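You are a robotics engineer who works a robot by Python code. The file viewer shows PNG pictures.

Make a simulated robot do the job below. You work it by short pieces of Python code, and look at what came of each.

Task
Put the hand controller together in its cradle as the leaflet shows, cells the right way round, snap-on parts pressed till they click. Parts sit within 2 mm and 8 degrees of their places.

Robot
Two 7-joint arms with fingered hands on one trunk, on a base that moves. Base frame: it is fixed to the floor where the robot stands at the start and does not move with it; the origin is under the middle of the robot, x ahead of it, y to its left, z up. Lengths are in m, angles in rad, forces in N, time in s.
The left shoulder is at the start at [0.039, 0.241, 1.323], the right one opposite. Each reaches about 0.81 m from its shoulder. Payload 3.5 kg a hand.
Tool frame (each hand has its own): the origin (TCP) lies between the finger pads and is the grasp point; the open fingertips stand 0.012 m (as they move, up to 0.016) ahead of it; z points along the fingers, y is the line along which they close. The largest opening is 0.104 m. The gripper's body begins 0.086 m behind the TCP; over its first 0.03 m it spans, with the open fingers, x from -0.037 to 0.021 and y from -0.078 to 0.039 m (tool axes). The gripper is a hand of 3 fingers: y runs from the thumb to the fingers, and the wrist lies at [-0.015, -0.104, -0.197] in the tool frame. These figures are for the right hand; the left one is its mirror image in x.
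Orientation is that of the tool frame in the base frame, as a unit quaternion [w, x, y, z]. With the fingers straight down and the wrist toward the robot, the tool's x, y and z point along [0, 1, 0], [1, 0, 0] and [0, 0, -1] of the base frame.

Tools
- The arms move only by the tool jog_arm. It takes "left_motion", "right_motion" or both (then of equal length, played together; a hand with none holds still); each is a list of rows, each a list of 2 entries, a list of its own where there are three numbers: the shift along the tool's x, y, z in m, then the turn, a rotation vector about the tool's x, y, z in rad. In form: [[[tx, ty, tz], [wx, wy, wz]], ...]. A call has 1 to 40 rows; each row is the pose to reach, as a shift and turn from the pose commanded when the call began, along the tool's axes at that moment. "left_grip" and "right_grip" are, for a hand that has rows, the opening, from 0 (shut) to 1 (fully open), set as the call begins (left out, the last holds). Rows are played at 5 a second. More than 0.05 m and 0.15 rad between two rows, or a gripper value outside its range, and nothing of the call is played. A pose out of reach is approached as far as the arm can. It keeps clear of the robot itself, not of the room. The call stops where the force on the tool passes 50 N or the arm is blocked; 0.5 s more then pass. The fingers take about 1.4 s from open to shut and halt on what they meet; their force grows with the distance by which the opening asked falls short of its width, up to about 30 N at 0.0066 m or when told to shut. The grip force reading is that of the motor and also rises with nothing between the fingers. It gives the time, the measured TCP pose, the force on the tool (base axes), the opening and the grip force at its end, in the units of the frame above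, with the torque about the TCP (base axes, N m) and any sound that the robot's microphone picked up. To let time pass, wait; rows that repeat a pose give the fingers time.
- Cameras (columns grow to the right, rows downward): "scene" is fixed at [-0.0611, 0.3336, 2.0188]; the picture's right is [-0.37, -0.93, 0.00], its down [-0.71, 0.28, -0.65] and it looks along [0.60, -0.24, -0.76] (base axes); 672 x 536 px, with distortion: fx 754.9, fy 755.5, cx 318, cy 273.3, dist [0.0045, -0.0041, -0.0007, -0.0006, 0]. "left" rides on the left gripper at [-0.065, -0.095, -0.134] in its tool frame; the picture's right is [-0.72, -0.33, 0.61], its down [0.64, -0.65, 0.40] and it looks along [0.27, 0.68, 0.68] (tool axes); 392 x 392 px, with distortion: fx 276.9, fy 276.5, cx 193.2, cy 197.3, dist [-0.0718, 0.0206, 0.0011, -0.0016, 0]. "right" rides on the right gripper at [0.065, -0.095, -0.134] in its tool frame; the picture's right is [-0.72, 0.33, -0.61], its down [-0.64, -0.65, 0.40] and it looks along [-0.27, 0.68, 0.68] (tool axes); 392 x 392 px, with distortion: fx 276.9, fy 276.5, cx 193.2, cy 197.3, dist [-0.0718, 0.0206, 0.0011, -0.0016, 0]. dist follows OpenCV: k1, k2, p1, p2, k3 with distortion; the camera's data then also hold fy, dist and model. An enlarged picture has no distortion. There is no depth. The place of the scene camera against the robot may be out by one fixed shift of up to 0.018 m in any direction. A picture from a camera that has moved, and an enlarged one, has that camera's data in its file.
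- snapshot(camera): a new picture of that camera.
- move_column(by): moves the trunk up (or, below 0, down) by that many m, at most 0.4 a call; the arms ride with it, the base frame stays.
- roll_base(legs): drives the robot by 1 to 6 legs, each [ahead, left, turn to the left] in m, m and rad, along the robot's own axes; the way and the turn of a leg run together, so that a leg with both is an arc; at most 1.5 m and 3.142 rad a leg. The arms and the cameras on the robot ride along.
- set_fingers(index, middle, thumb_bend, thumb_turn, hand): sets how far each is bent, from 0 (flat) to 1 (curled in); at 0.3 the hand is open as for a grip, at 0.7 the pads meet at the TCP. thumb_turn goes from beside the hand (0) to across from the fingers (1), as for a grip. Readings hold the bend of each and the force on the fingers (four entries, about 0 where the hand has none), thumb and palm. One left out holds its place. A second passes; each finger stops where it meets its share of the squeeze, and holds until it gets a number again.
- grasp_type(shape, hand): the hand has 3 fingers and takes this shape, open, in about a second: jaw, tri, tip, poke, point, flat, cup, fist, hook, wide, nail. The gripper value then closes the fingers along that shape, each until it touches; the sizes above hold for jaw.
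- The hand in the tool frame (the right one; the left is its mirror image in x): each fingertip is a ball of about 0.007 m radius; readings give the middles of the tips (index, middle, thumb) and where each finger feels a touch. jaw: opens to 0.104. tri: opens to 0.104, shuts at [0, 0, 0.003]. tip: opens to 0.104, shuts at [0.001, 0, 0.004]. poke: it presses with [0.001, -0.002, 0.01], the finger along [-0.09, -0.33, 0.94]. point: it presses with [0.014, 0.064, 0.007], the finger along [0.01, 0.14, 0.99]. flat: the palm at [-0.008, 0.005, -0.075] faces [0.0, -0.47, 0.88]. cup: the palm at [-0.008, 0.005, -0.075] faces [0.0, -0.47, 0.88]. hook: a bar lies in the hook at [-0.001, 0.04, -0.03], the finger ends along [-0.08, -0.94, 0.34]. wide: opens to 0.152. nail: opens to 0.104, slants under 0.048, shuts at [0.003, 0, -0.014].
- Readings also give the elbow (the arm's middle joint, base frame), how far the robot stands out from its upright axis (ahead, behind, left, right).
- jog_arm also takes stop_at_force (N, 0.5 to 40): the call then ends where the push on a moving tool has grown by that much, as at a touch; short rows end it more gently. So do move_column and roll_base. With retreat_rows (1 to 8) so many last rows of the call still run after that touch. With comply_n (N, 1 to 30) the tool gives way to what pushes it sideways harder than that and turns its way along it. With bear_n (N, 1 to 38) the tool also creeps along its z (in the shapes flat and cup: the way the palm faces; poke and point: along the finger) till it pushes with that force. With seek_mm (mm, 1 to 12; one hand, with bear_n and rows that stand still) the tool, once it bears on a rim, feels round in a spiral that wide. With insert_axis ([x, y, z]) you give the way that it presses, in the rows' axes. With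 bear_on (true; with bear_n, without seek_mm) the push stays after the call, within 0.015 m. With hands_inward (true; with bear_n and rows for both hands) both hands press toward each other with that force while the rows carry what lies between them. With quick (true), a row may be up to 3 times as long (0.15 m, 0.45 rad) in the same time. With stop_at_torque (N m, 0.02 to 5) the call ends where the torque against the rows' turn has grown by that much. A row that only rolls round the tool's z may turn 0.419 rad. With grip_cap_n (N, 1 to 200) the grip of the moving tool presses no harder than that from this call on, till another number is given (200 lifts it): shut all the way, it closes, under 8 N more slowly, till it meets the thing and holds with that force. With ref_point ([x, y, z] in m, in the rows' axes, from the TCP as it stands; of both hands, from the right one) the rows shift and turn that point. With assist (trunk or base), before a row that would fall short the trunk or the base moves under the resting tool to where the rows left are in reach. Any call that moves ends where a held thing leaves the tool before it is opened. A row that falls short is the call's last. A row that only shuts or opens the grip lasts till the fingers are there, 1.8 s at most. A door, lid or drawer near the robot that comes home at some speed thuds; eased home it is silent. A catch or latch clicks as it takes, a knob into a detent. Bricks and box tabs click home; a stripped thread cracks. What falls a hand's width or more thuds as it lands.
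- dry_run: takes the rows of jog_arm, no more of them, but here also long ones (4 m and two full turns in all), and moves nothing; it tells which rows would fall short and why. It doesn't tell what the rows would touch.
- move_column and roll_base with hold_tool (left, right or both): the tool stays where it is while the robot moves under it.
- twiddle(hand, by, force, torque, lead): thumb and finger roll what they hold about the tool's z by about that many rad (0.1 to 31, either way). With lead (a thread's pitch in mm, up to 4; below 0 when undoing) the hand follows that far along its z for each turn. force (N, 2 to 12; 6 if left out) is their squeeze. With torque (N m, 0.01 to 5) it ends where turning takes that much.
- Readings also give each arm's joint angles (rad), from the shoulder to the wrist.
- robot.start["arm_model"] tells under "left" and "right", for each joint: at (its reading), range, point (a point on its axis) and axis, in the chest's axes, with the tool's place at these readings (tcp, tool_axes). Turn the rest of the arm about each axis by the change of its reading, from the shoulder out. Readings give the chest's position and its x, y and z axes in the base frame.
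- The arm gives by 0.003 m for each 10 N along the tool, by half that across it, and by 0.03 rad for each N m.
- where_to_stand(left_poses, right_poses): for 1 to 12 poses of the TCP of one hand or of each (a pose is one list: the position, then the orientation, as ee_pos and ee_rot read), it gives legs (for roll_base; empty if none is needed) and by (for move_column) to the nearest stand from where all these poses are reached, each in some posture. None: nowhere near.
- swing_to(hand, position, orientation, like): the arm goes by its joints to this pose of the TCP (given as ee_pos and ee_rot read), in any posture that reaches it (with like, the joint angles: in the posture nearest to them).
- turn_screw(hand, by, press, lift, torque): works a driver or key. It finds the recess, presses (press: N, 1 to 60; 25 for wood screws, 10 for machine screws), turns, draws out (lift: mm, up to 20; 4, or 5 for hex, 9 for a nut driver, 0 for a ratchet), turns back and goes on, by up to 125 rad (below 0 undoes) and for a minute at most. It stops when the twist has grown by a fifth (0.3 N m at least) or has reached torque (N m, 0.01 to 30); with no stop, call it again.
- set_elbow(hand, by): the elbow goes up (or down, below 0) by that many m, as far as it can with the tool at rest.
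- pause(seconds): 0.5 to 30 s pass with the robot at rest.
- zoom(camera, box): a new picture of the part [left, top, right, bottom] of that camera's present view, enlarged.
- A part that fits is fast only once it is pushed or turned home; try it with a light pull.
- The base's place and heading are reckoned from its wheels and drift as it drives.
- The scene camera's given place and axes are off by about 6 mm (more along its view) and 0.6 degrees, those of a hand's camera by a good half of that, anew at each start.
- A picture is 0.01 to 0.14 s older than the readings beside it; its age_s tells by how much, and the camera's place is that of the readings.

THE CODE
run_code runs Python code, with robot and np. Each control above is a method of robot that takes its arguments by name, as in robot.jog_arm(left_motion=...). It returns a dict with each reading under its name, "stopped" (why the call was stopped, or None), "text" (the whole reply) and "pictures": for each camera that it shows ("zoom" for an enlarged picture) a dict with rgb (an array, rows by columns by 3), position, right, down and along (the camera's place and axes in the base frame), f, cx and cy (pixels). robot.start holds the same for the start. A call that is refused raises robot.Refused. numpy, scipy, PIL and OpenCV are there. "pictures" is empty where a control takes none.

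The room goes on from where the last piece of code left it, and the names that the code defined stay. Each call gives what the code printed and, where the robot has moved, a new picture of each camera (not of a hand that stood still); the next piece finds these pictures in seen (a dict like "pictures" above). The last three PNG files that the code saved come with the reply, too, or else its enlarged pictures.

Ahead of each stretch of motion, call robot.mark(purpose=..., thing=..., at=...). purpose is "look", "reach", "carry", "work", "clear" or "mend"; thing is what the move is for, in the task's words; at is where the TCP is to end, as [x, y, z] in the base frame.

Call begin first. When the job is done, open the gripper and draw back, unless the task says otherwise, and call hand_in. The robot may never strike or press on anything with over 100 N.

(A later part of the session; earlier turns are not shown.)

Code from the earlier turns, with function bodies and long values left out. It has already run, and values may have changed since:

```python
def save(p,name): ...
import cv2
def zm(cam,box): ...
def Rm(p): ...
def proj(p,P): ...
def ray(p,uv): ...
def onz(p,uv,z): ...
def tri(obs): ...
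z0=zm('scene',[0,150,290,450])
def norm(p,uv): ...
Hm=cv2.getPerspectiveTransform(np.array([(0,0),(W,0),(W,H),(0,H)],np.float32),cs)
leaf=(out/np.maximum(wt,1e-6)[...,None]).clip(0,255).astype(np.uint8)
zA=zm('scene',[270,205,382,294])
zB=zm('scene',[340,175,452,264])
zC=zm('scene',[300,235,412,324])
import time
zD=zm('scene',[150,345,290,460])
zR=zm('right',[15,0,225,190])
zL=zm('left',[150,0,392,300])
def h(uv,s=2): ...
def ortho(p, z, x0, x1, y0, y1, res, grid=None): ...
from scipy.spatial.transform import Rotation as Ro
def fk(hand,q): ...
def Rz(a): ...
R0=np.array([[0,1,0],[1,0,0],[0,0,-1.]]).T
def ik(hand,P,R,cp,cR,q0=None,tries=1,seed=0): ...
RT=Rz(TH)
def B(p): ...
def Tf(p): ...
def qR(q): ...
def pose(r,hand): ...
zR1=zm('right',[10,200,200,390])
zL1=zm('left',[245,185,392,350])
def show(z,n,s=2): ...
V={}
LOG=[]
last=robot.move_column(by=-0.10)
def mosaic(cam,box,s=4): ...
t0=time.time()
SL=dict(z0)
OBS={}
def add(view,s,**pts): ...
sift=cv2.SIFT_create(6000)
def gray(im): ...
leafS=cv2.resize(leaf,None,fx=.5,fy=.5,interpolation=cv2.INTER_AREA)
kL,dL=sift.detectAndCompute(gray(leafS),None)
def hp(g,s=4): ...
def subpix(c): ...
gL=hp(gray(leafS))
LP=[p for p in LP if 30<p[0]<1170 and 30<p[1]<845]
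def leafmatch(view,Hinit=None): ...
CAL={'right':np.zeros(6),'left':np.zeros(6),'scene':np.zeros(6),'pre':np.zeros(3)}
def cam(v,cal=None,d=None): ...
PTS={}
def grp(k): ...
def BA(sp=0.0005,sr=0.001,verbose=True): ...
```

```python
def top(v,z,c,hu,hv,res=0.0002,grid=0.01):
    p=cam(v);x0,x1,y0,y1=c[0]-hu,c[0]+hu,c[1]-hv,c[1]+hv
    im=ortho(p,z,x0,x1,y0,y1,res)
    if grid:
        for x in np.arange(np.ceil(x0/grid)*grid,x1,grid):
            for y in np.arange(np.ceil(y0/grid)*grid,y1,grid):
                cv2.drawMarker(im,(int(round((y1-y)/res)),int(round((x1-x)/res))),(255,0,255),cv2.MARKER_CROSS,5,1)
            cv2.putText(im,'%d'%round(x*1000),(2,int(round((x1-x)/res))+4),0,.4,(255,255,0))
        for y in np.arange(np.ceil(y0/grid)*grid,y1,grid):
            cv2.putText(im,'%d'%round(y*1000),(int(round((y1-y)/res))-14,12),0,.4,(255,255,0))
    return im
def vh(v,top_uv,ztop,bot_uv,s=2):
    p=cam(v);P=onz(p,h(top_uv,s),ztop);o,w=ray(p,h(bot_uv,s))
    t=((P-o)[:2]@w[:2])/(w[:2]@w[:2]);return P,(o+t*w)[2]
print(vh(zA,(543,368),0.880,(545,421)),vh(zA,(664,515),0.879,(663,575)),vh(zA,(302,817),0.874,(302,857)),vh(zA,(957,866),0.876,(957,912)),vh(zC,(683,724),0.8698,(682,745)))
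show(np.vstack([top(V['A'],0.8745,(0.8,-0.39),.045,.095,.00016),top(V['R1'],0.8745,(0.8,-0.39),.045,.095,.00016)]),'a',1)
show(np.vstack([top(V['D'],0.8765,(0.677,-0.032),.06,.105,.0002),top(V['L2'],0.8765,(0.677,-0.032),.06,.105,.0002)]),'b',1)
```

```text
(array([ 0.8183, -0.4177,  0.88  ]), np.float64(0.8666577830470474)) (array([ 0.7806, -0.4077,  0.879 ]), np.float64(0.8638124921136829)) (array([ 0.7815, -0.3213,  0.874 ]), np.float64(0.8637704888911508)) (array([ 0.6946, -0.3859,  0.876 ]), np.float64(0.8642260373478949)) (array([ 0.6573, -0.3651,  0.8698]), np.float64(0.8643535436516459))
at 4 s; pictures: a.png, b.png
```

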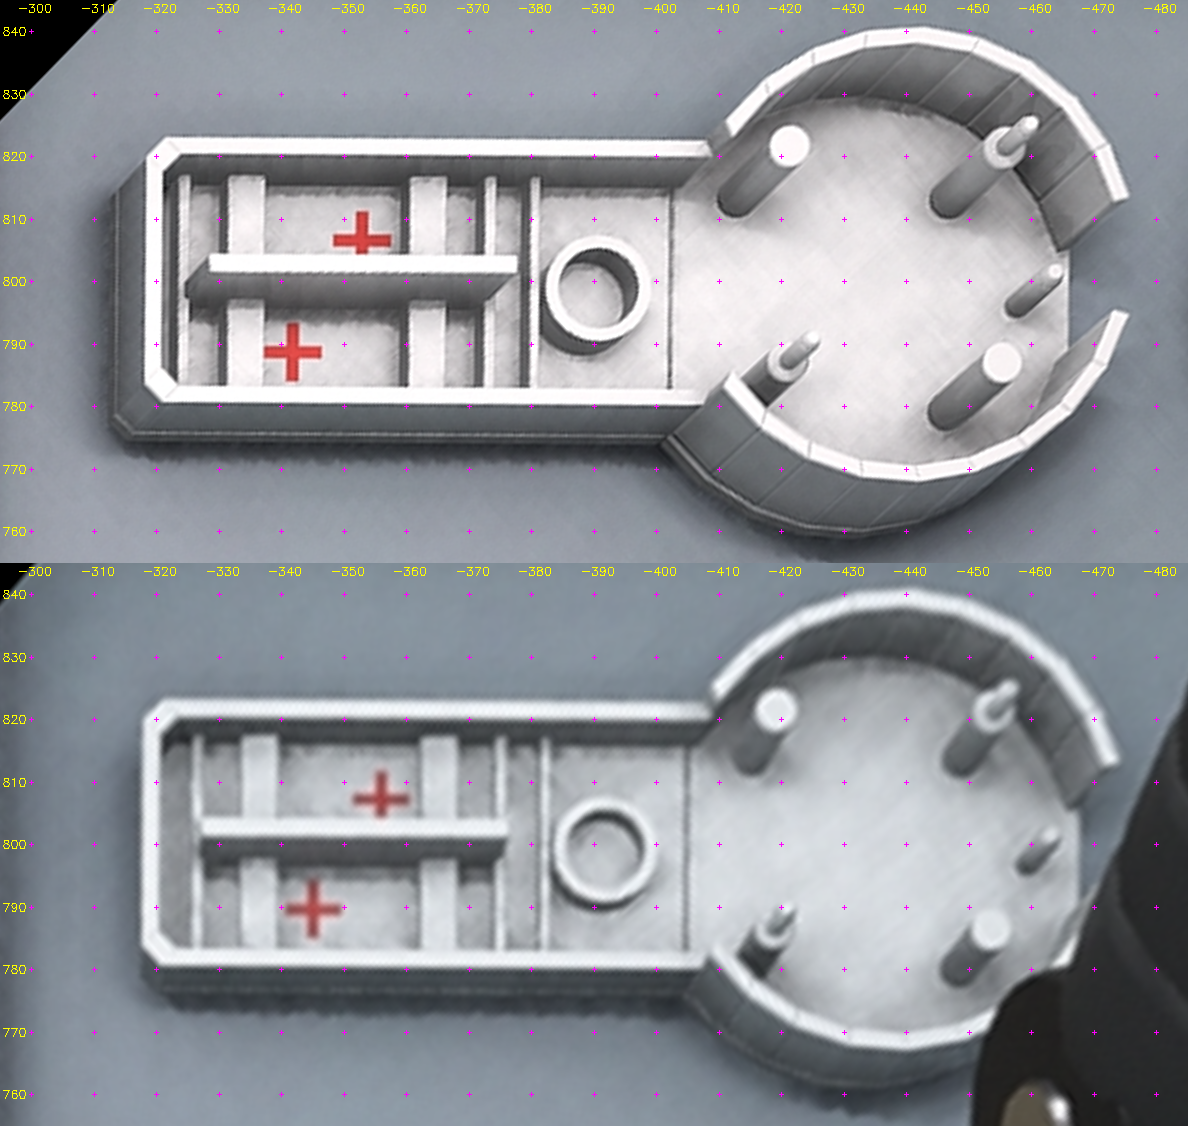

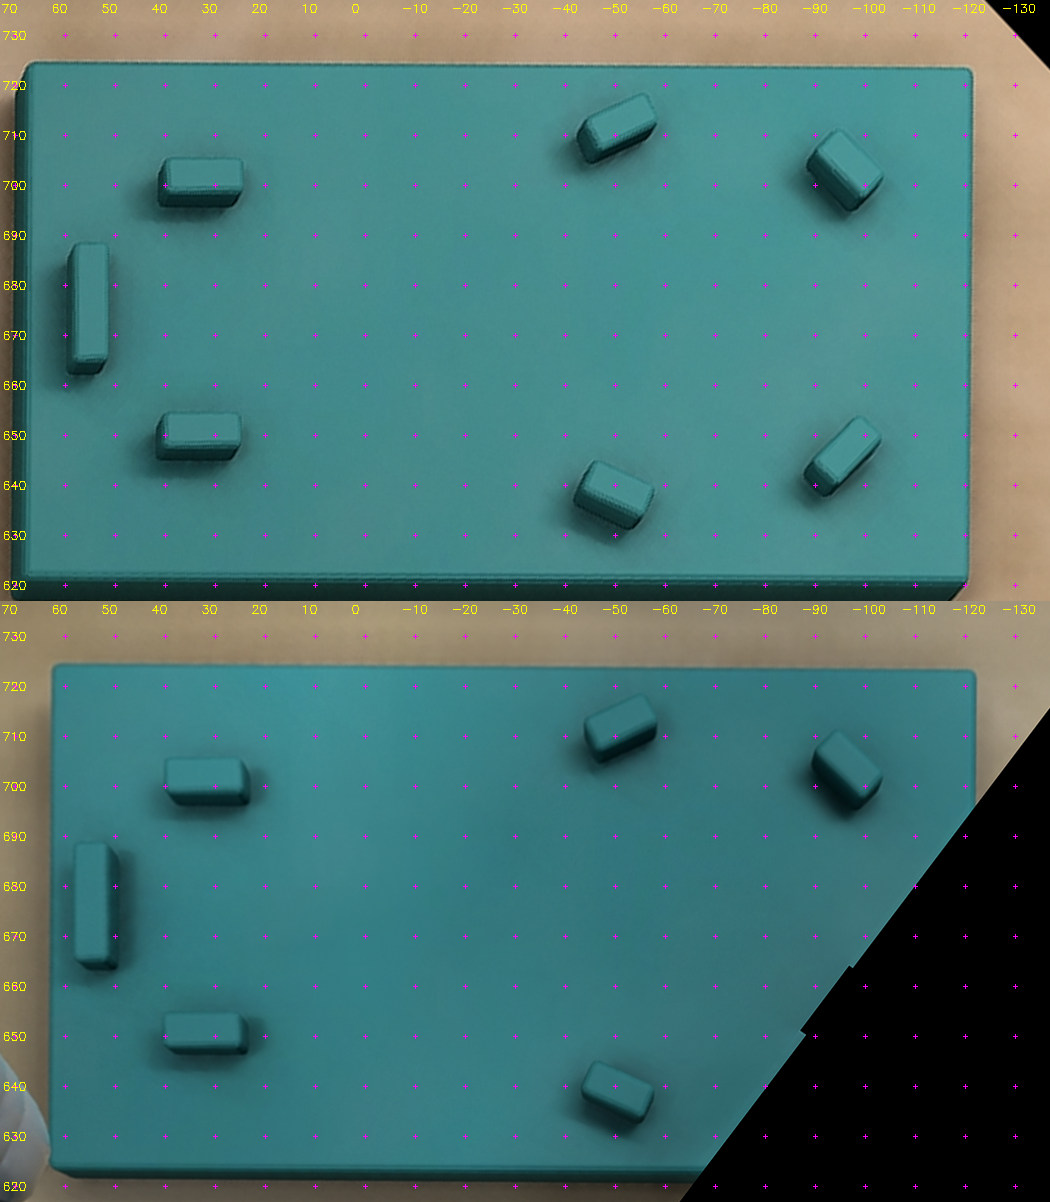

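```python
MR={'right':np.array([[-0.719,0.3265,-0.6135],[-0.641,-0.6525,0.404],[-0.2688,0.684,0.678]])}
U,_,Vt=np.linalg.svd(MR['right']);MR['right']=U@Vt
MR['left']=np.diag([-1,1,1.])@MR['right']@np.diag([-1,1,1.])
MP={'right':np.array([.065,-.095,-.1335]),'left':np.array([-.065,-.095,-.1335])}
def tcp_of(p,hand):
    Rc=Rm(p);U,_,Vt=np.linalg.svd(Rc);Rc=U@Vt
    R=Rc.T@MR[hand];return Tf(np.array(p['position'])-R@MP[hand]),RT.T@R
def tcp(hand='right'): return tcp_of(robot.snapshot(camera=hand)['pictures'][hand],hand)
def Y(deg,rx=0,ry=0): return Rz(np.radians(deg))@R0@Ro.from_rotvec(np.radians([rx,ry,0])).as_matrix()
def ang(R): # yaw and tilt of a tool orientation, degrees
    M=R@R0.T;y=np.degrees(np.arctan2(M[1,0]-M[0,1],M[0,0]+M[1,1]));return np.r_[y,np.degrees(Ro.from_matrix(Y(y).T@R).as_rotvec()[:2])].round(2)
def dense(start,wps,rad=0.03):
    Ps=[start[0]]+[np.array(w[0],float) for w in wps];Rs=[start[1]]+[w[1] for w in wps]
    def at(s):
        i=min(int(s),len(Ps)-2);a=s-i
        return Ps[i]*(1-a)+Ps[i+1]*a,Rs[i]@Ro.from_rotvec(a*Ro.from_matrix(Rs[i].T@Rs[i+1]).as_rotvec()).as_matrix()
    def mix(A,Bb,a): return A[0]*(1-a)+Bb[0]*a,A[1]@Ro.from_rotvec(a*Ro.from_matrix(A[1].T@Bb[1]).as_rotvec()).as_matrix()
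    L=[max(np.linalg.norm(Ps[i+1]-Ps[i]),1e-5) for i in range(len(Ps)-1)]
    out=[];s0=0
    for i in range(1,len(Ps)-1):
        a=min(.45,rad/L[i-1]);b=min(.45,rad/L[i])
        out+=[at(s) for s in np.linspace(s0,i-a,30,endpoint=False)]
        A,M,C=at(i-a),at(i),at(i+b)
        out+=[mix(mix(A,M,t),mix(M,C,t),t) for t in np.linspace(0,1,20,endpoint=False)];s0=i+b
    out+=[at(s) for s in np.linspace(s0,len(Ps)-1,30)]
    return out,mix
def rows_for(start,wps,n=None,v=0.04,w=0.125,rad=0.03):
    D,mix=dense(start,wps,rad)
    c=np.r_[0,np.cumsum([max(np.linalg.norm(b[0]-a[0])/v,np.linalg.norm(Ro.from_matrix(a[1].T@b[1]).as_rotvec())/w,1e-9) for a,b in zip(D,D[1:])])]
    if n is None: n=int(np.ceil(c[-1]+(2 if c[-1]>1.5 else 1 if c[-1]>.3 else 0.01)))
    sp=np.minimum(1,np.minimum((np.arange(n)+1)/2.2,(n-np.arange(n))/2.8));s=np.cumsum(sp)/sp.sum()*c[-1]
    rows=[]
    for x in s:
        i=min(np.searchsorted(c,x,'right')-1,len(D)-2);P,R=mix(D[i],D[i+1],(x-c[i])/(c[i+1]-c[i]))
        rows.append([(start[1].T@(P-start[0])).tolist(),Ro.from_matrix(start[1].T@R).as_rotvec().tolist()])
    return rows
def rep(r,hand='right'):
    global last
    last=r;LOG.append(r);P,R=tcp(hand)
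    print('t',r['t'],'stop:',r['stopped'],'| tcp',(P*1000).round(1),ang(R),'read',(Tf(r[hand+'_ee_pos'])*1000).round(1),'F',Tf(r[hand+'_wrist_force']).round(1),'open',r[hand+'_opening'],'grip',r[hand+'_grasp_force'],r[hand+'_finger forces'])
    print('   tips',(np.array(r[hand+'_fingertips'])*1000).round(1).tolist(),'q',r[hand+'_joint angles'])
    std=('t:','left_','right_','trunk tr','robot x','stands out','chest ')
    for l in r['text'].split('\n'):
        if not l.startswith(std): print('   >>',l)
    return r
def go(wps,grip=None,hand='right',v=0.04,n=None,rad=0.03,hold=0,**kw):
    rows=rows_for(tcp(hand),wps,n=n,v=v,rad=rad);rows+=[rows[-1]]*hold
    a={hand+'_motion':rows}
    if grip is not None: a[hand+'_grip']=float(grip)
    return rep(robot.jog_arm(**a,**kw),hand)
def mark(p,t,at): robot.mark(purpose=p,thing=t,at=[float(x) for x in B(at).round(4)])
sL,sR=tcp('left'),tcp('right');print(sL[0],ang(sL[1]),sR[0],ang(sR[1]))
rl=rows_for(sL,[((0.715,0.21,0.935),Y(-85))]);rr=rows_for(sR,[((0.78,-0.378,0.96),Y(0)),((0.8018,-0.378,0.905),Y(-.4))],n=len(rl))
print(len(rl),robot.dry_run(left_motion=rl,right_motion=rr)['text'])
```

```text
[0.6595 0.0236 0.993 ] [ 5.09 -0.06 -0.17] [ 0.7039 -0.3566  1.0017] [ 5.2  -0.09 -0.06]
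15 every row is in reach
left fingertips at the last pose, as now bent (base frame): [[0.587, 0.435, 0.931], [0.602, 0.442, 0.93], [0.534, 0.539, 0.932]]
right fingertips at the last pose, as now bent (base frame): [[0.937, 0.018, 0.901], [0.945, 0.002, 0.9], [0.833, -0.036, 0.902]]
at 4 s; pictures: scene
```

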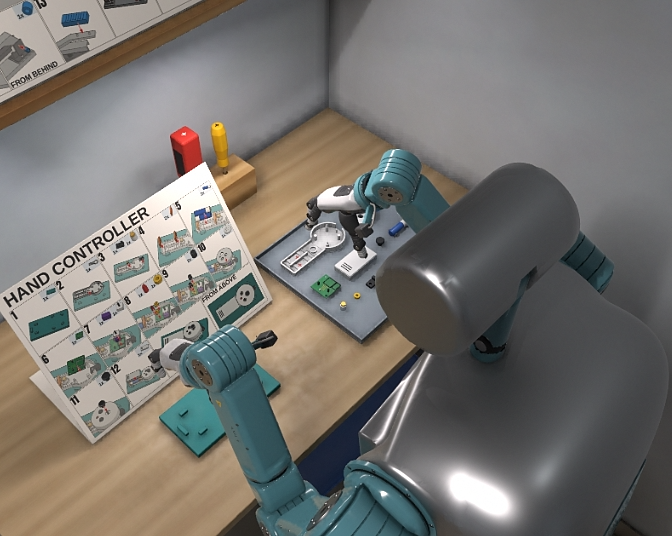

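```python
mark('reach','lower shell',(0.8018,-0.378,0.905))
r=rep(robot.jog_arm(left_motion=rl,right_motion=rr,left_grip=0.3,right_grip=0.56))
print(tcp('left')[0],ang(tcp('left')[1]),r['left_elbow'],r['right_elbow'],r['chest position'])
V['R3']=mosaic('right',[0,0,270,392],3)
V['L3']=mosaic('left',[60,0,392,260],3)
show(V['R3'],'a',1);show(V['L3'],'b',1)
```

```text
t 7.4 stop: None | tcp [ 803.3 -377.8  903. ] [-0.49  0.18  0.09] read [ 802.7 -378.3  904.6] F [-0.4 -0.5  0.1] open 0.0569 grip 0.1 [0.0, 0.0, 0.0, 0.0, 0.0, 0.0]
   tips [[6.0, 35.5, 4.5], [-10.7, 36.2, 4.2], [-0.5, -36.6, 2.6]] q [0.571, 0.38, -0.195, 1.754, 0.274, -1.506, 0.33]
   >> left joints allow a turn about the tool's z of: [1.047, -4.887]
   >> right joints allow a turn about the tool's z of: [2.269, -1.92]
[0.716  0.2111 0.9348] [-85.02   0.     0.22] [0.2985, 0.4357, 1.064] [0.6154, -0.2401, 0.9796] [0.2949, -0.0223, 1.2239]
at 7 s; pictures: scene, right, left, a.png, b.png
```

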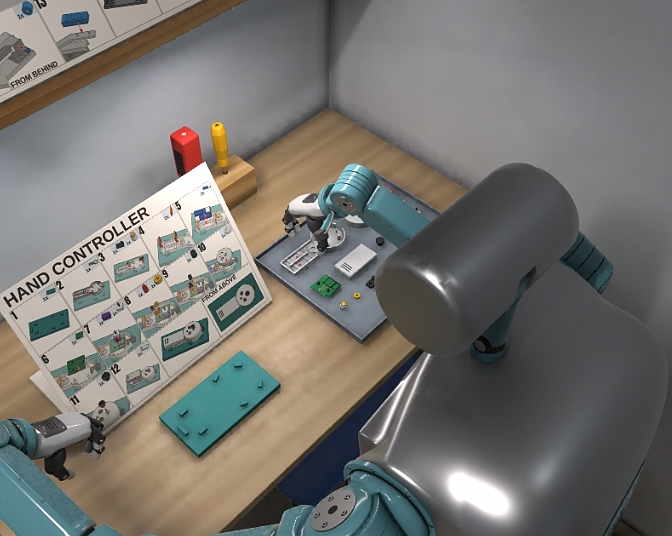

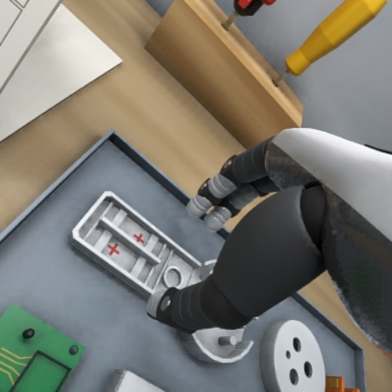

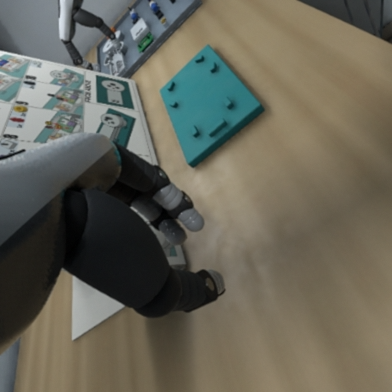

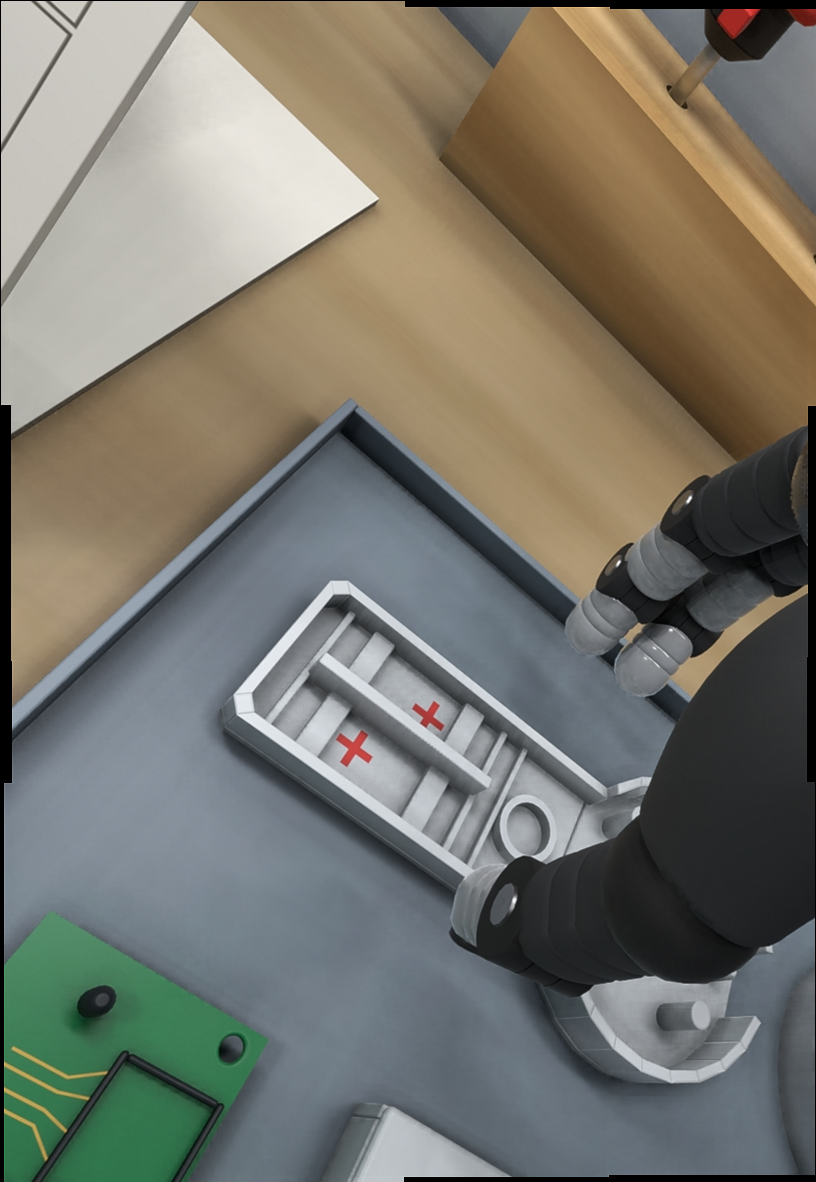

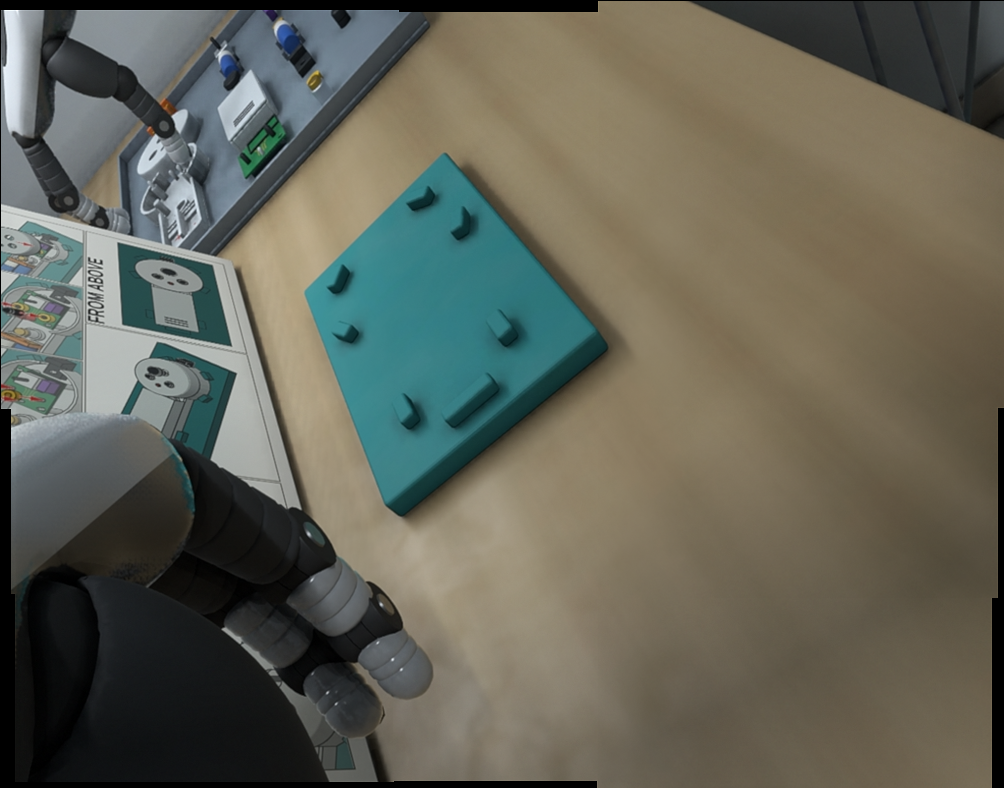

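```python
def leafH(view):
    ids=[i for i in range(len(LP)) if 'lf%d'%i in PTS]
    X=np.array([PTS['lf%d'%i] for i in ids]);c=cam(V[view])
    q=(X-c['position'])@Rm(c).T;ok=q[:,2]>0.05
    return cv2.findHomography(np.float32([LP[i] for i in ids])[ok],proj(c,X)[ok].astype(np.float32),0)[0]
print(leafmatch('L3',leafH('L3')))
add('R3',1,plus=(354,748),mring=(525,827),holeA=(232,1047),postHN=(699,1016))
add('L3',1,lT=(469,397),lTF=(405,409),lTN=(501,326),lNF=(345,329),lNN=(462,219),lHF=(339,276),motor=(314,77))
BA()
def tipsW(r,hand,P=None,R=None):
    if P is None: P,R=tcp(hand)
    return np.array(r[hand+'_fingertips'])@R.T+P
def draw(v,pts,rad=None,col=(255,0,255),im=None,s=1):
    c=cam(v)
    if im is None: im=cv2.resize(v['rgb'],None,fx=s,fy=s,interpolation=cv2.INTER_CUBIC)
    for p in np.atleast_2d(pts):
        uv=(proj(c,p)+.5)*s-.5;q=tuple(int(round(x*16)) for x in uv)
        if rad:
            o=np.array(c['position']);w=p-o;w/=np.linalg.norm(w);a=np.cross(w,[0,0,1]);a/=np.linalg.norm(a);b=np.cross(w,a)
            t=np.linspace(0,2*np.pi,40)[:,None];e=(proj(c,p+rad*(np.cos(t)*a+np.sin(t)*b))+.5)*s-.5
            cv2.polylines(im,[(e*16).round().astype(np.int32)],True,col,1,cv2.LINE_AA,4)
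        cv2.circle(im,q,20,col,-1,cv2.LINE_AA,4)
    return im
def look(camn,P,half=0.03,s=None):
    p=dict(robot.snapshot(camera=camn)['pictures'][camn]);p['cam']=camn;c=cam(p)
    uv=proj(c,np.array(P));d=(np.array(P)-c['position'])@c['along'];w=half*c['f']/d
    W0,H0=(672,536) if camn=='scene' else (392,392)
    return mosaic(camn,[max(0,uv[0]-w),max(0,uv[1]-w),min(W0,uv[0]+w),min(H0,uv[1]+w)],s or 6)
def hcat(ims):
    Hh=max(i.shape[0] for i in ims);return np.hstack([np.pad(i,((0,Hh-i.shape[0]),(0,4),(0,0))) for i in ims])
tw=tipsW(last,'right');print(tw)
vs=look('scene',tw.mean(0),0.05);vl=look('left',tw.mean(0),0.06)
show(hcat([draw(vs,tw,.007),draw(vl,tw,.007,s=2)]),'a',1)
show(draw(V['R3'],tw,.007)[500:1050,380:816],'b',2)
```

```text
0
right [ 0.7  0.9  0.5  3.8 -3.9  2.4] [1.6 1.6 1.7 2.1 2.2 2.5]
left [ 3.1 -1.4 -2.9 -3.7  0.4 -6.8] [1.5 1.3 1.6 2.2 1.8 2.8]
scene [-3.4 10.5 -0.3 -0.9 -5.3  5.4] [2.8 3.5 3.5 2.4 2.1 2.4]
pre [-1.2 -0.7 -1.6] [1.2 2.1 2.6]
C 6 rms 0.38 [0. 0. 0. 0. 0. 0.]
R1 10 rms 0.29 [ 0.1  0.2  0.3  0.2 -0.3  0.7]
R2 24 rms 0.37 [ 0.3  0.6 -0.   0.6 -0.4 -0.1]
R0 6 rms 0.34 [-0.1 -0.  -0.2  0.2  0.5  0.2]
L0 4 rms 0.27 [ 0.1  0.   0.3 -0.5 -0.5 -0.1]
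L3 7 rms 0.67 [ 0.   0.1 -0.1  0.2 -0.2  1.9]
R3 4 rms 0.27 [-0.4 -0.7 -0.  -0.4  0.3 -0.7]
A 4 rms 0.30 [0. 0. 0. 0. 0. 0.]
B 2 rms 0.26 [0. 0. 0. 0. 0. 0.]
D 6 rms 0.76 [0. 0. 0. 0. 0. 0.]
L1 6 rms 0.58 [ 0.1 -0.8 -0.4 -0.7  0.1 -2.2]
L2 60 rms 0.18 [-0.1  0.6  0.2  0.5  0.3  0.7]
SL 62 rms 0.10 [0. 0. 0. 0. 0. 0.]
[[ 0.8388 -0.3721  0.8984]
 [ 0.8394 -0.3888  0.8987]
 [ 0.7667 -0.378   0.9005]]
at 7 s; pictures: a.png, b.png
```

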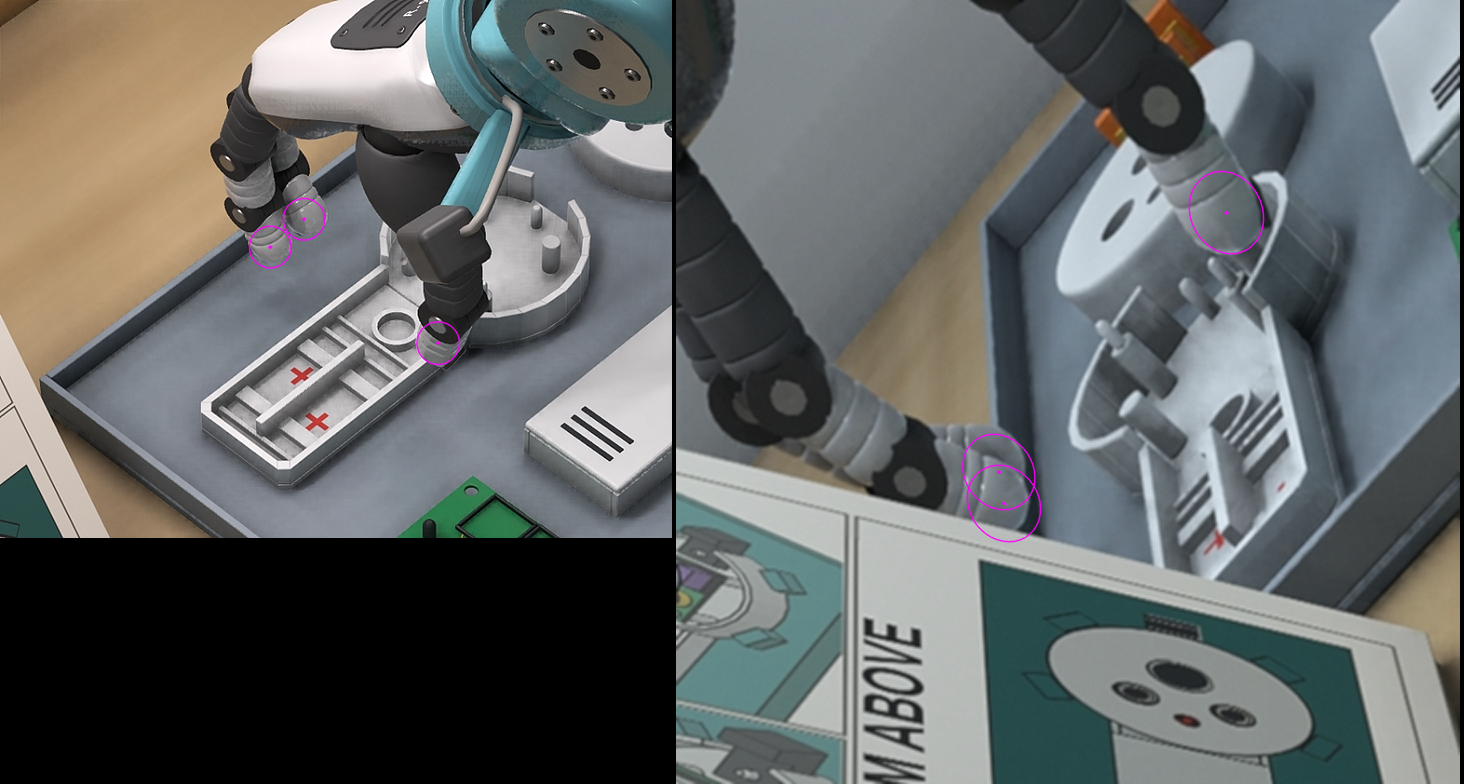

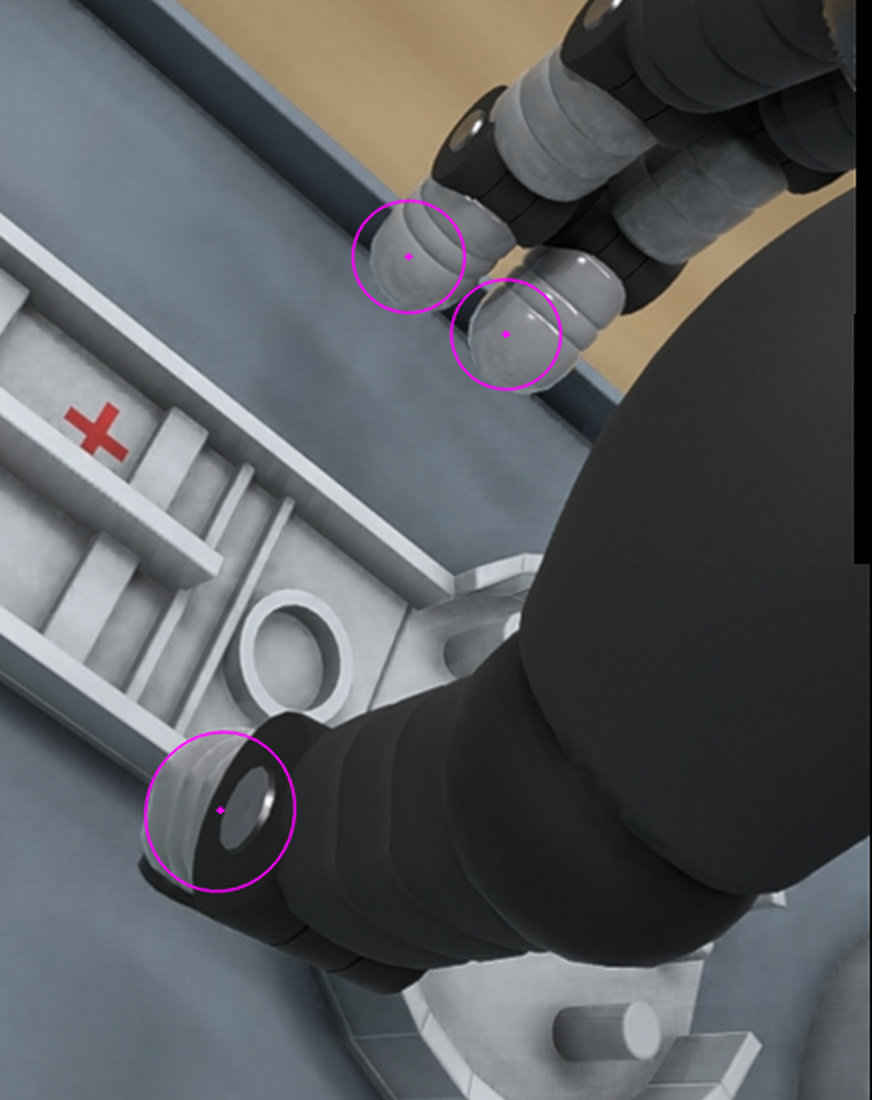

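```python
import inspect
PRI={}
def BA(sp=0.0005,sr=0.001,verbose=True):
    names=[n for n in OBS if len(OBS[n])>=2 or n in PRI]
    hv=sorted({grp(k) for n in names for k in OBS[n] if V[k]['cam']!='scene'})
    X0=np.array([PTS[n] if n in PTS else PRI[n][0] if n in PRI else tri([(cam(V[k]),uv) for k,uv in OBS[n].items()])[0] for n in names])
    byv={}
    for i,n in enumerate(names):
        for k,uv in OBS[n].items(): byv.setdefault(k,[]).append((i,uv))
    byv={k:(np.array([a for a,b in l]),np.array([b for a,b in l])) for k,l in byv.items()}
    nb=21+6*len(hv)
    pi=np.array([i for i,n in enumerate(names) if n in PRI],int);pm=np.array([PRI[names[i]][0] for i in pi]).reshape(-1,3);ps=np.array([np.ones(3)*PRI[names[i]][1] for i in pi]).reshape(-1,3)
    def unp(x): return {'right':x[:6],'left':x[6:12],'scene':x[12:18],'pre':x[18:21]},{k:x[21+6*i:27+6*i] for i,k in enumerate(hv)},x[nb:].reshape(-1,3)
    pri=np.r_[[.003]*3,[.005]*3,[.003]*3,[.005]*3,[.015]*3,[.015]*3,.005,.005,.01,np.tile([sp]*3+[sr]*3,len(hv))]
    def f(x):
        cal,ds,X=unp(x);res=[x[:nb]/pri]
        for k,(ii,uv) in byv.items():
            c=cam(V[k],cal,ds.get(grp(k),np.zeros(6)));res.append(((proj(c,X[ii])-uv)/V[k].get('sig',.5)).ravel())
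        res.append(((X[pi]-pm)/ps).ravel())
        return np.concatenate(res)
    x=np.r_[CAL['right'],CAL['left'],CAL['scene'],CAL['pre'],np.zeros(6*len(hv)),X0.ravel()]
    rows=np.concatenate([np.repeat(ii,2) for k,(ii,uv) in byv.items()]+[np.repeat(pi,3)])
    for it in range(15):
        r0=f(x);J=np.zeros((len(r0),len(x)))
        for j in range(nb):
            e=x.copy();e[j]+=1e-6;J[:,j]=(f(e)-r0)/1e-6
        for a in range(3):
            e=x.copy();e[nb+a::3]+=1e-6;J[np.arange(nb,len(r0)),nb+3*rows+a]=((f(e)-r0)/1e-6)[nb:]
        w=np.ones(len(r0));w[nb:]=1/np.sqrt(np.maximum(1,np.abs(r0[nb:])/2))
        Jw=J*w[:,None];Hs=Jw.T@Jw;dx=-np.linalg.solve(Hs,Jw.T@(r0*w));x+=dx
        if np.abs(dx).max()<5e-6:break
    cal,ds,X=unp(x);sd=np.sqrt(np.diag(np.linalg.inv(Hs)))
    CAL.update({k:v.copy() for k,v in cal.items()})
    for k in V:
        if grp(k) in ds: V[k]['d']=ds[grp(k)].copy()
    for n,p in zip(names,X): PTS[n]=p
    if verbose:
        for i,k in enumerate(['right','left','scene','pre']): print(k,(cal[k]*1000).round(1),(sd[6*i:6*i+len(cal[k])]*1000).round(1))
        for k,(ii,uv) in byv.items():
            e=proj(cam(V[k]),X[ii])-uv;print(k,len(ii),'rms %.2f'%np.sqrt((e**2).mean()),(ds.get(grp(k),np.zeros(6))*1000).round(1))
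V['S3']=vs;V['L3b']=vl;vl['grp']='L3';vs['sig']=1.;vl['sig']=1.
for n,p in zip(['i3','m3','t3'],tw): PRI[n]=(p,0.0008)
add('R3',1,i3=(380+211,500+129.5),m3=(380+261,500+170))
add('S3',1,i3=(269,244),m3=(305,217),plus=(317,421),mring=(396,326),postHN=(551,240),holeA=(470,490))
add('L3b',2,t3=(1228-676,215),postTF=(1131-676,403),mring=(1231-676,411))
BA()
for n in PTS:
    if not n.startswith('lf'): print(n,PTS[n])
show(np.vstack([top(V['A'],0.8735,(0.8,-0.39),.045,.095,.00016),top(V['R3'],0.8735,(0.8,-0.39),.045,.095,.00016)]),'a',1)
print(vh(zA,(543,368),PTS['postTF'][2],(545,421)),vh(zC,(683,724),PTS['ring1'][2],(682,745)))
```

```text
right [-0.8 -0.5 -0.5  1.9 -3.9  3.9] [0.8 0.8 0.8 1.7 1.9 1.8]
left [ 1.9 -1.  -2.4 -2.1  1.  -4.1] [0.9 1.  0.9 2.  1.3 1.9]
scene [-5.1 11.6  2.8 -0.9 -4.6  8.3] [2.5 2.8 2.2 1.9 1.7 1.7]
pre [-1.7  0.5 -1.9] [1.1 2.1 2.5]
C 6 rms 0.38 [0. 0. 0. 0. 0. 0.]
R1 10 rms 0.30 [ 0.3  0.3  0.2  0.4 -0.5  0.6]
R2 24 rms 0.36 [ 0.4  0.7  0.1  1.  -0.7 -0.5]
R0 6 rms 0.37 [-0.1 -0.1 -0.2  0.1  0.6 -0. ]
L0 4 rms 0.23 [ 0.1  0.1  0.2 -0.2 -0.3  0.1]
L3 7 rms 0.71 [-0.1  0.  -0.   0.1 -0.1  1.3]
R3 6 rms 0.34 [-0.7 -0.7 -0.1 -0.9  0.8 -0.1]
S3 6 rms 1.18 [0. 0. 0. 0. 0. 0.]
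A 4 rms 0.43 [0. 0. 0. 0. 0. 0.]
L3b 3 rms 1.10 [-0.1  0.  -0.   0.1 -0.1  1.3]
B 2 rms 0.27 [0. 0. 0. 0. 0. 0.]
D 6 rms 0.78 [0. 0. 0. 0. 0. 0.]
L1 6 rms 0.60 [ 0.1 -0.8 -0.5 -0.7  0.2 -2.1]
L2 60 rms 0.17 [-0.1  0.7  0.4  0.4  0.1  1. ]
SL 62 rms 0.10 [0. 0. 0. 0. 0. 0.]
motor [ 0.6559 -0.3236  0.8821]
ring1 [ 0.6557 -0.363   0.8714]
holeA [ 0.7307 -0.3542  0.8736]
holeB [ 0.6967 -0.3197  0.8742]
trig [ 0.6557 -0.4022  0.8713]
cap [ 0.7119 -0.4965  0.8799]
plus [ 0.791  -0.3441  0.869 ]
mring [ 0.7976 -0.3889  0.8742]
postTF [ 0.8158 -0.4149  0.8815]
postHN [ 0.7809 -0.4482  0.8816]
fbig [ 0.7958 -0.5352  0.8846]
ring2 [ 0.6538 -0.5308  0.8724]
lT [0.6752 0.0543 0.8782]
lTF [0.7006 0.0316 0.8779]
lTN [0.6504 0.0318 0.8775]
lNF [ 0.7111 -0.0512  0.8782]
lNN [ 0.6382 -0.0507  0.8778]
lHF [ 0.7025 -0.0963  0.8778]
i3 [ 0.8393 -0.3721  0.8983]
m3 [ 0.8394 -0.3894  0.8989]
t3 [ 0.7668 -0.378   0.9004]
(array([ 0.8158, -0.415 ,  0.8815]), np.float64(0.8682499516893356)) (array([ 0.6558, -0.3628,  0.8714]), np.float64(0.8660142863743643))
at 7 s; pictures: a.png
```

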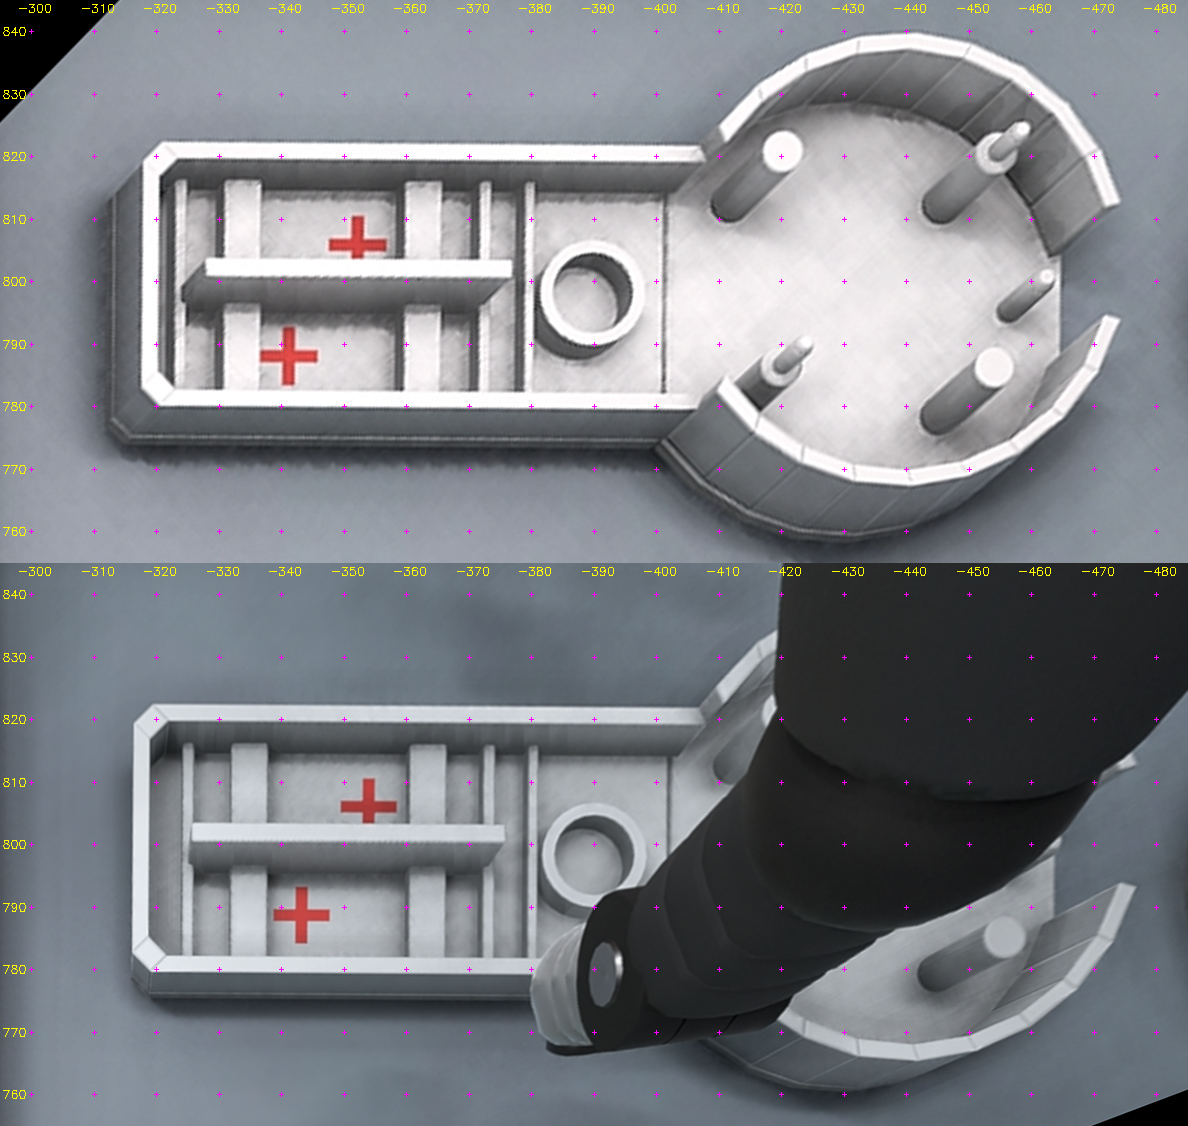

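```python
mark('reach','lower shell',(0.7985,-0.376,0.878))
r=go([((0.7985,-0.376,0.893),Y(-.4,-1.5)),((0.7985,-0.376,0.878),Y(-.4,-1.5))],v=0.008,rad=.008,stop_at_force=3)
Z3=[[0,0,0],[0,0,0]]
def grip(g,cap=None,n=1,**kw):
    if cap: kw['grip_cap_n']=cap
    return rep(robot.jog_arm(right_motion=[Z3]*n,right_grip=float(g),**kw))
V['R4']=look('right',(0.80,-0.36,0.875),0.06,4)
r=grip(0,15)
V['R5']=look('right',(0.80,-0.36,0.875),0.06,4)
tw=tipsW(last,'right');print(tw)
show(hcat([V['R4']['rgb'],V['R5']['rgb']]),'a',1)
show(hcat([look('scene',tw.mean(0),0.05)['rgb'],look('left',tw.mean(0),0.06)['rgb']]),'b',1.3)
```

```text
t 8.9 stop: None | tcp [ 797.7 -376.4  877.8] [-0.44 -1.44  0.09] read [ 797.6 -376.9  880. ] F [ 0.1 -0.3  0. ] open 0.0569 grip 0.1 [0.1, 0.0, 0.1, 0.0, 0.1, 0.0]
   tips [[6.0, 35.5, 4.5], [-10.7, 36.2, 4.2], [-0.5, -36.6, 2.6]] q [0.497, 0.377, -0.199, 1.759, 0.241, -1.415, 0.342]
   >> right joints allow a turn about the tool's z of: [2.269, -2.094]
t 10.2 stop: None | tcp [ 797.8 -376.4  878.2] [-0.44 -1.47  0.1 ] read [ 797.7 -376.8  880.4] F [ 0.2  0.  -0.4] open 0.0372 grip 15.1 [5.1, 2.4, 0.0, 0.1, 7.6, 0.0]
   tips [[6.2, 25.0, 3.7], [-11.6, 26.5, 4.1], [0.3, -26.8, 2.8]] q [0.497, 0.377, -0.199, 1.761, 0.241, -1.415, 0.342]
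   >> right joints allow a turn about the tool's z of: [2.269, -2.094]
[[ 0.8229 -0.3704  0.8751]
 [ 0.8243 -0.3882  0.8747]
 [ 0.7711 -0.3759  0.8747]]
at 10 s; pictures: scene, right, a.png, b.png
```

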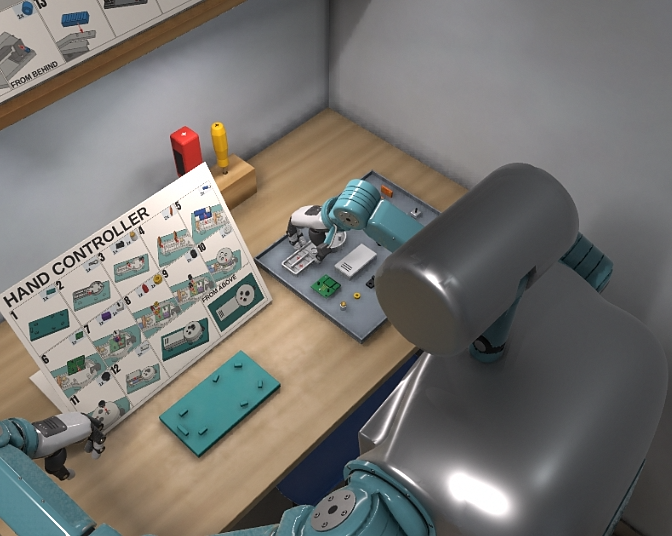

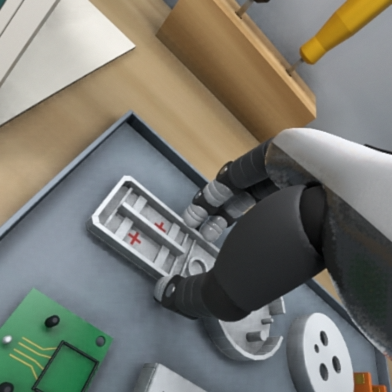

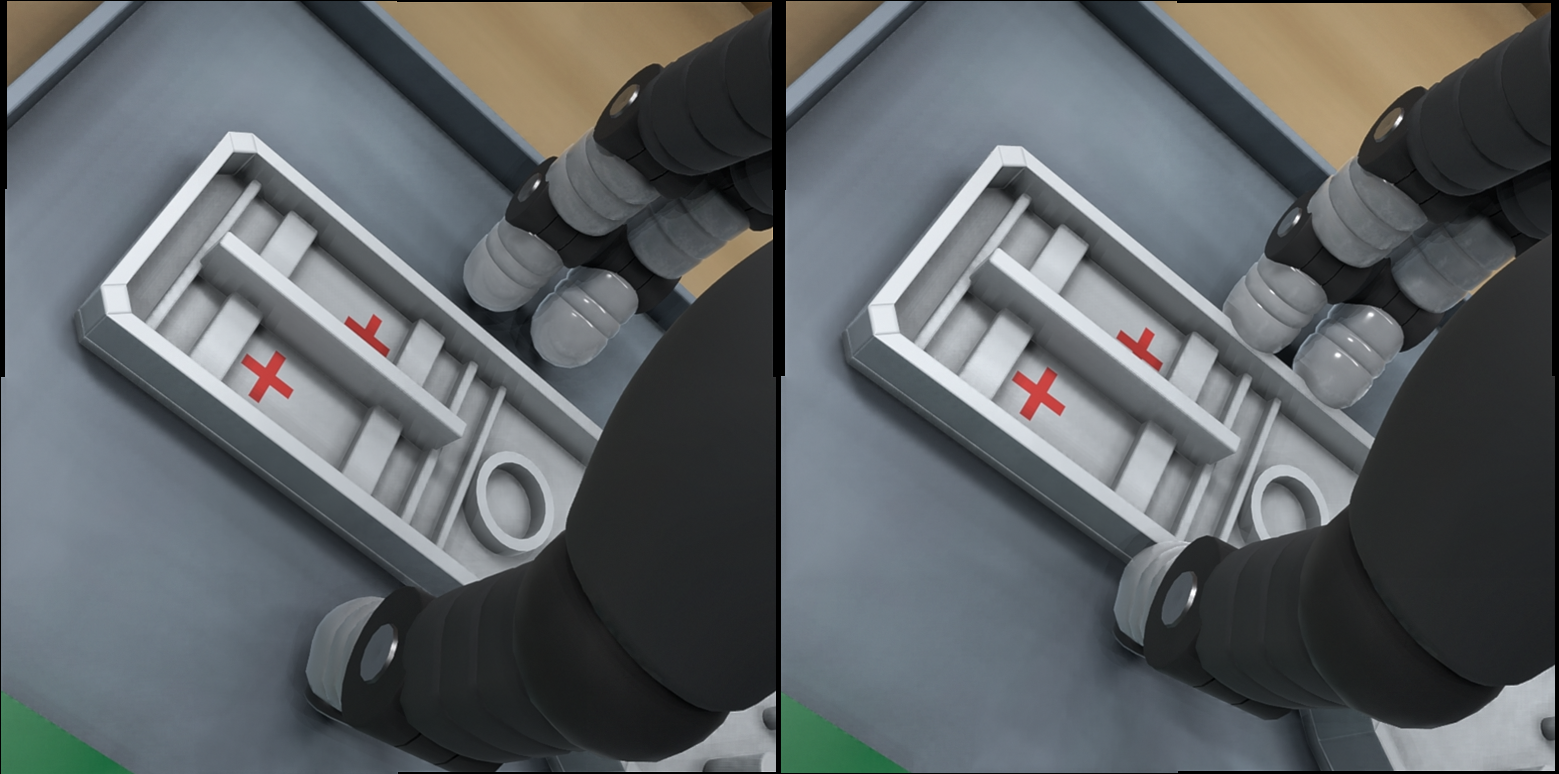

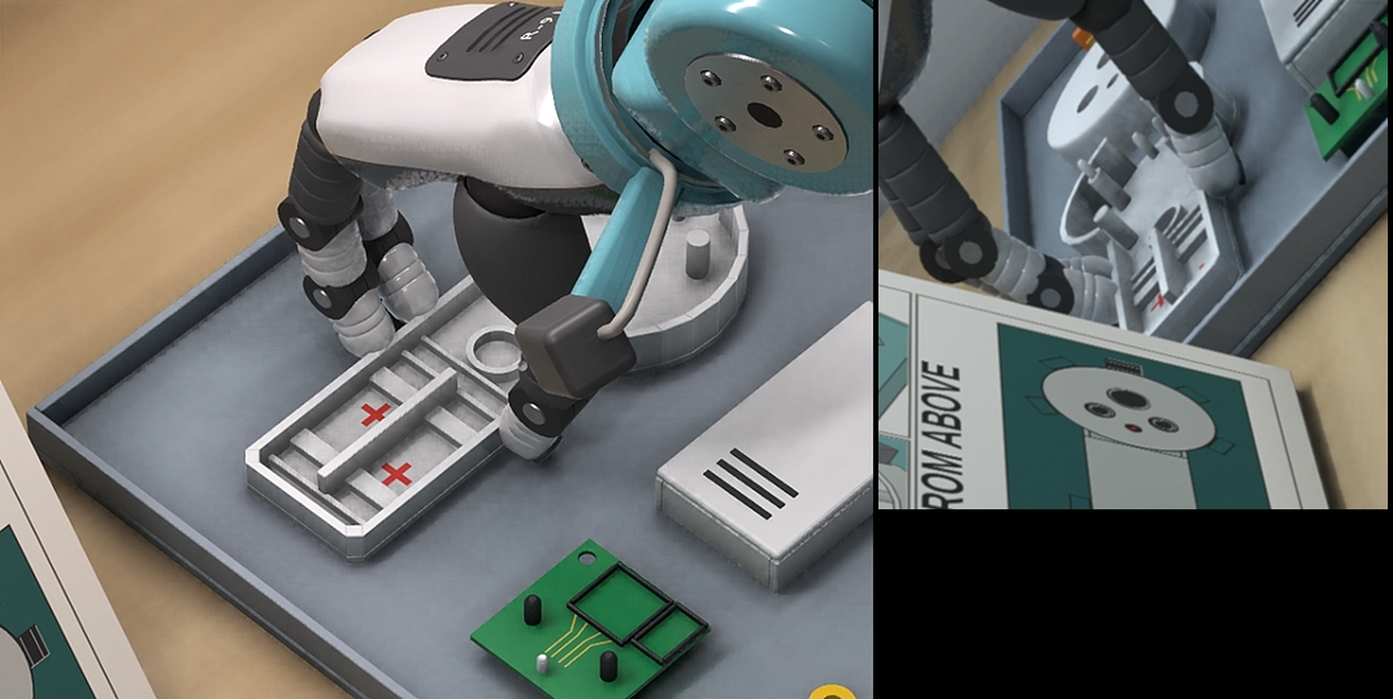

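```python
mark('carry','lower shell',(0.675,-0.01,0.89))
G0=tcp()
r=go([(G0[0]+[0,0,0.03],G0[1])],v=0.015)
V['R6']=look('right',(0.80,-0.36,0.905),0.06,4)
G1=tcp()
show(np.vstack([top(V['R5'],0.877,(0.8,-0.365),.035,.065,.00012),top(V['R6'],0.877+G1[0][2]-G0[0][2],(0.8,-0.365),.035,.065,.00012)]),'a',1)
```

```text
t 11.7 stop: None | tcp [ 797.3 -375.9  907.5] [-0.44 -1.47  0.05] read [ 797.7 -376.6  909. ] F [-1.1 -0.3 -1.3] open 0.0364 grip 15.3 [9.4, 4.9, 0.1, 0.0, 14.6, 0.0]
   tips [[6.2, 25.0, 3.7], [-10.6, 24.9, 3.9], [0.3, -26.8, 2.8]] q [0.541, 0.384, -0.19, 1.808, 0.26, -1.501, 0.344]
   >> right joints allow a turn about the tool's z of: [2.443, -2.094]
at 12 s; pictures: scene, right, a.png
```

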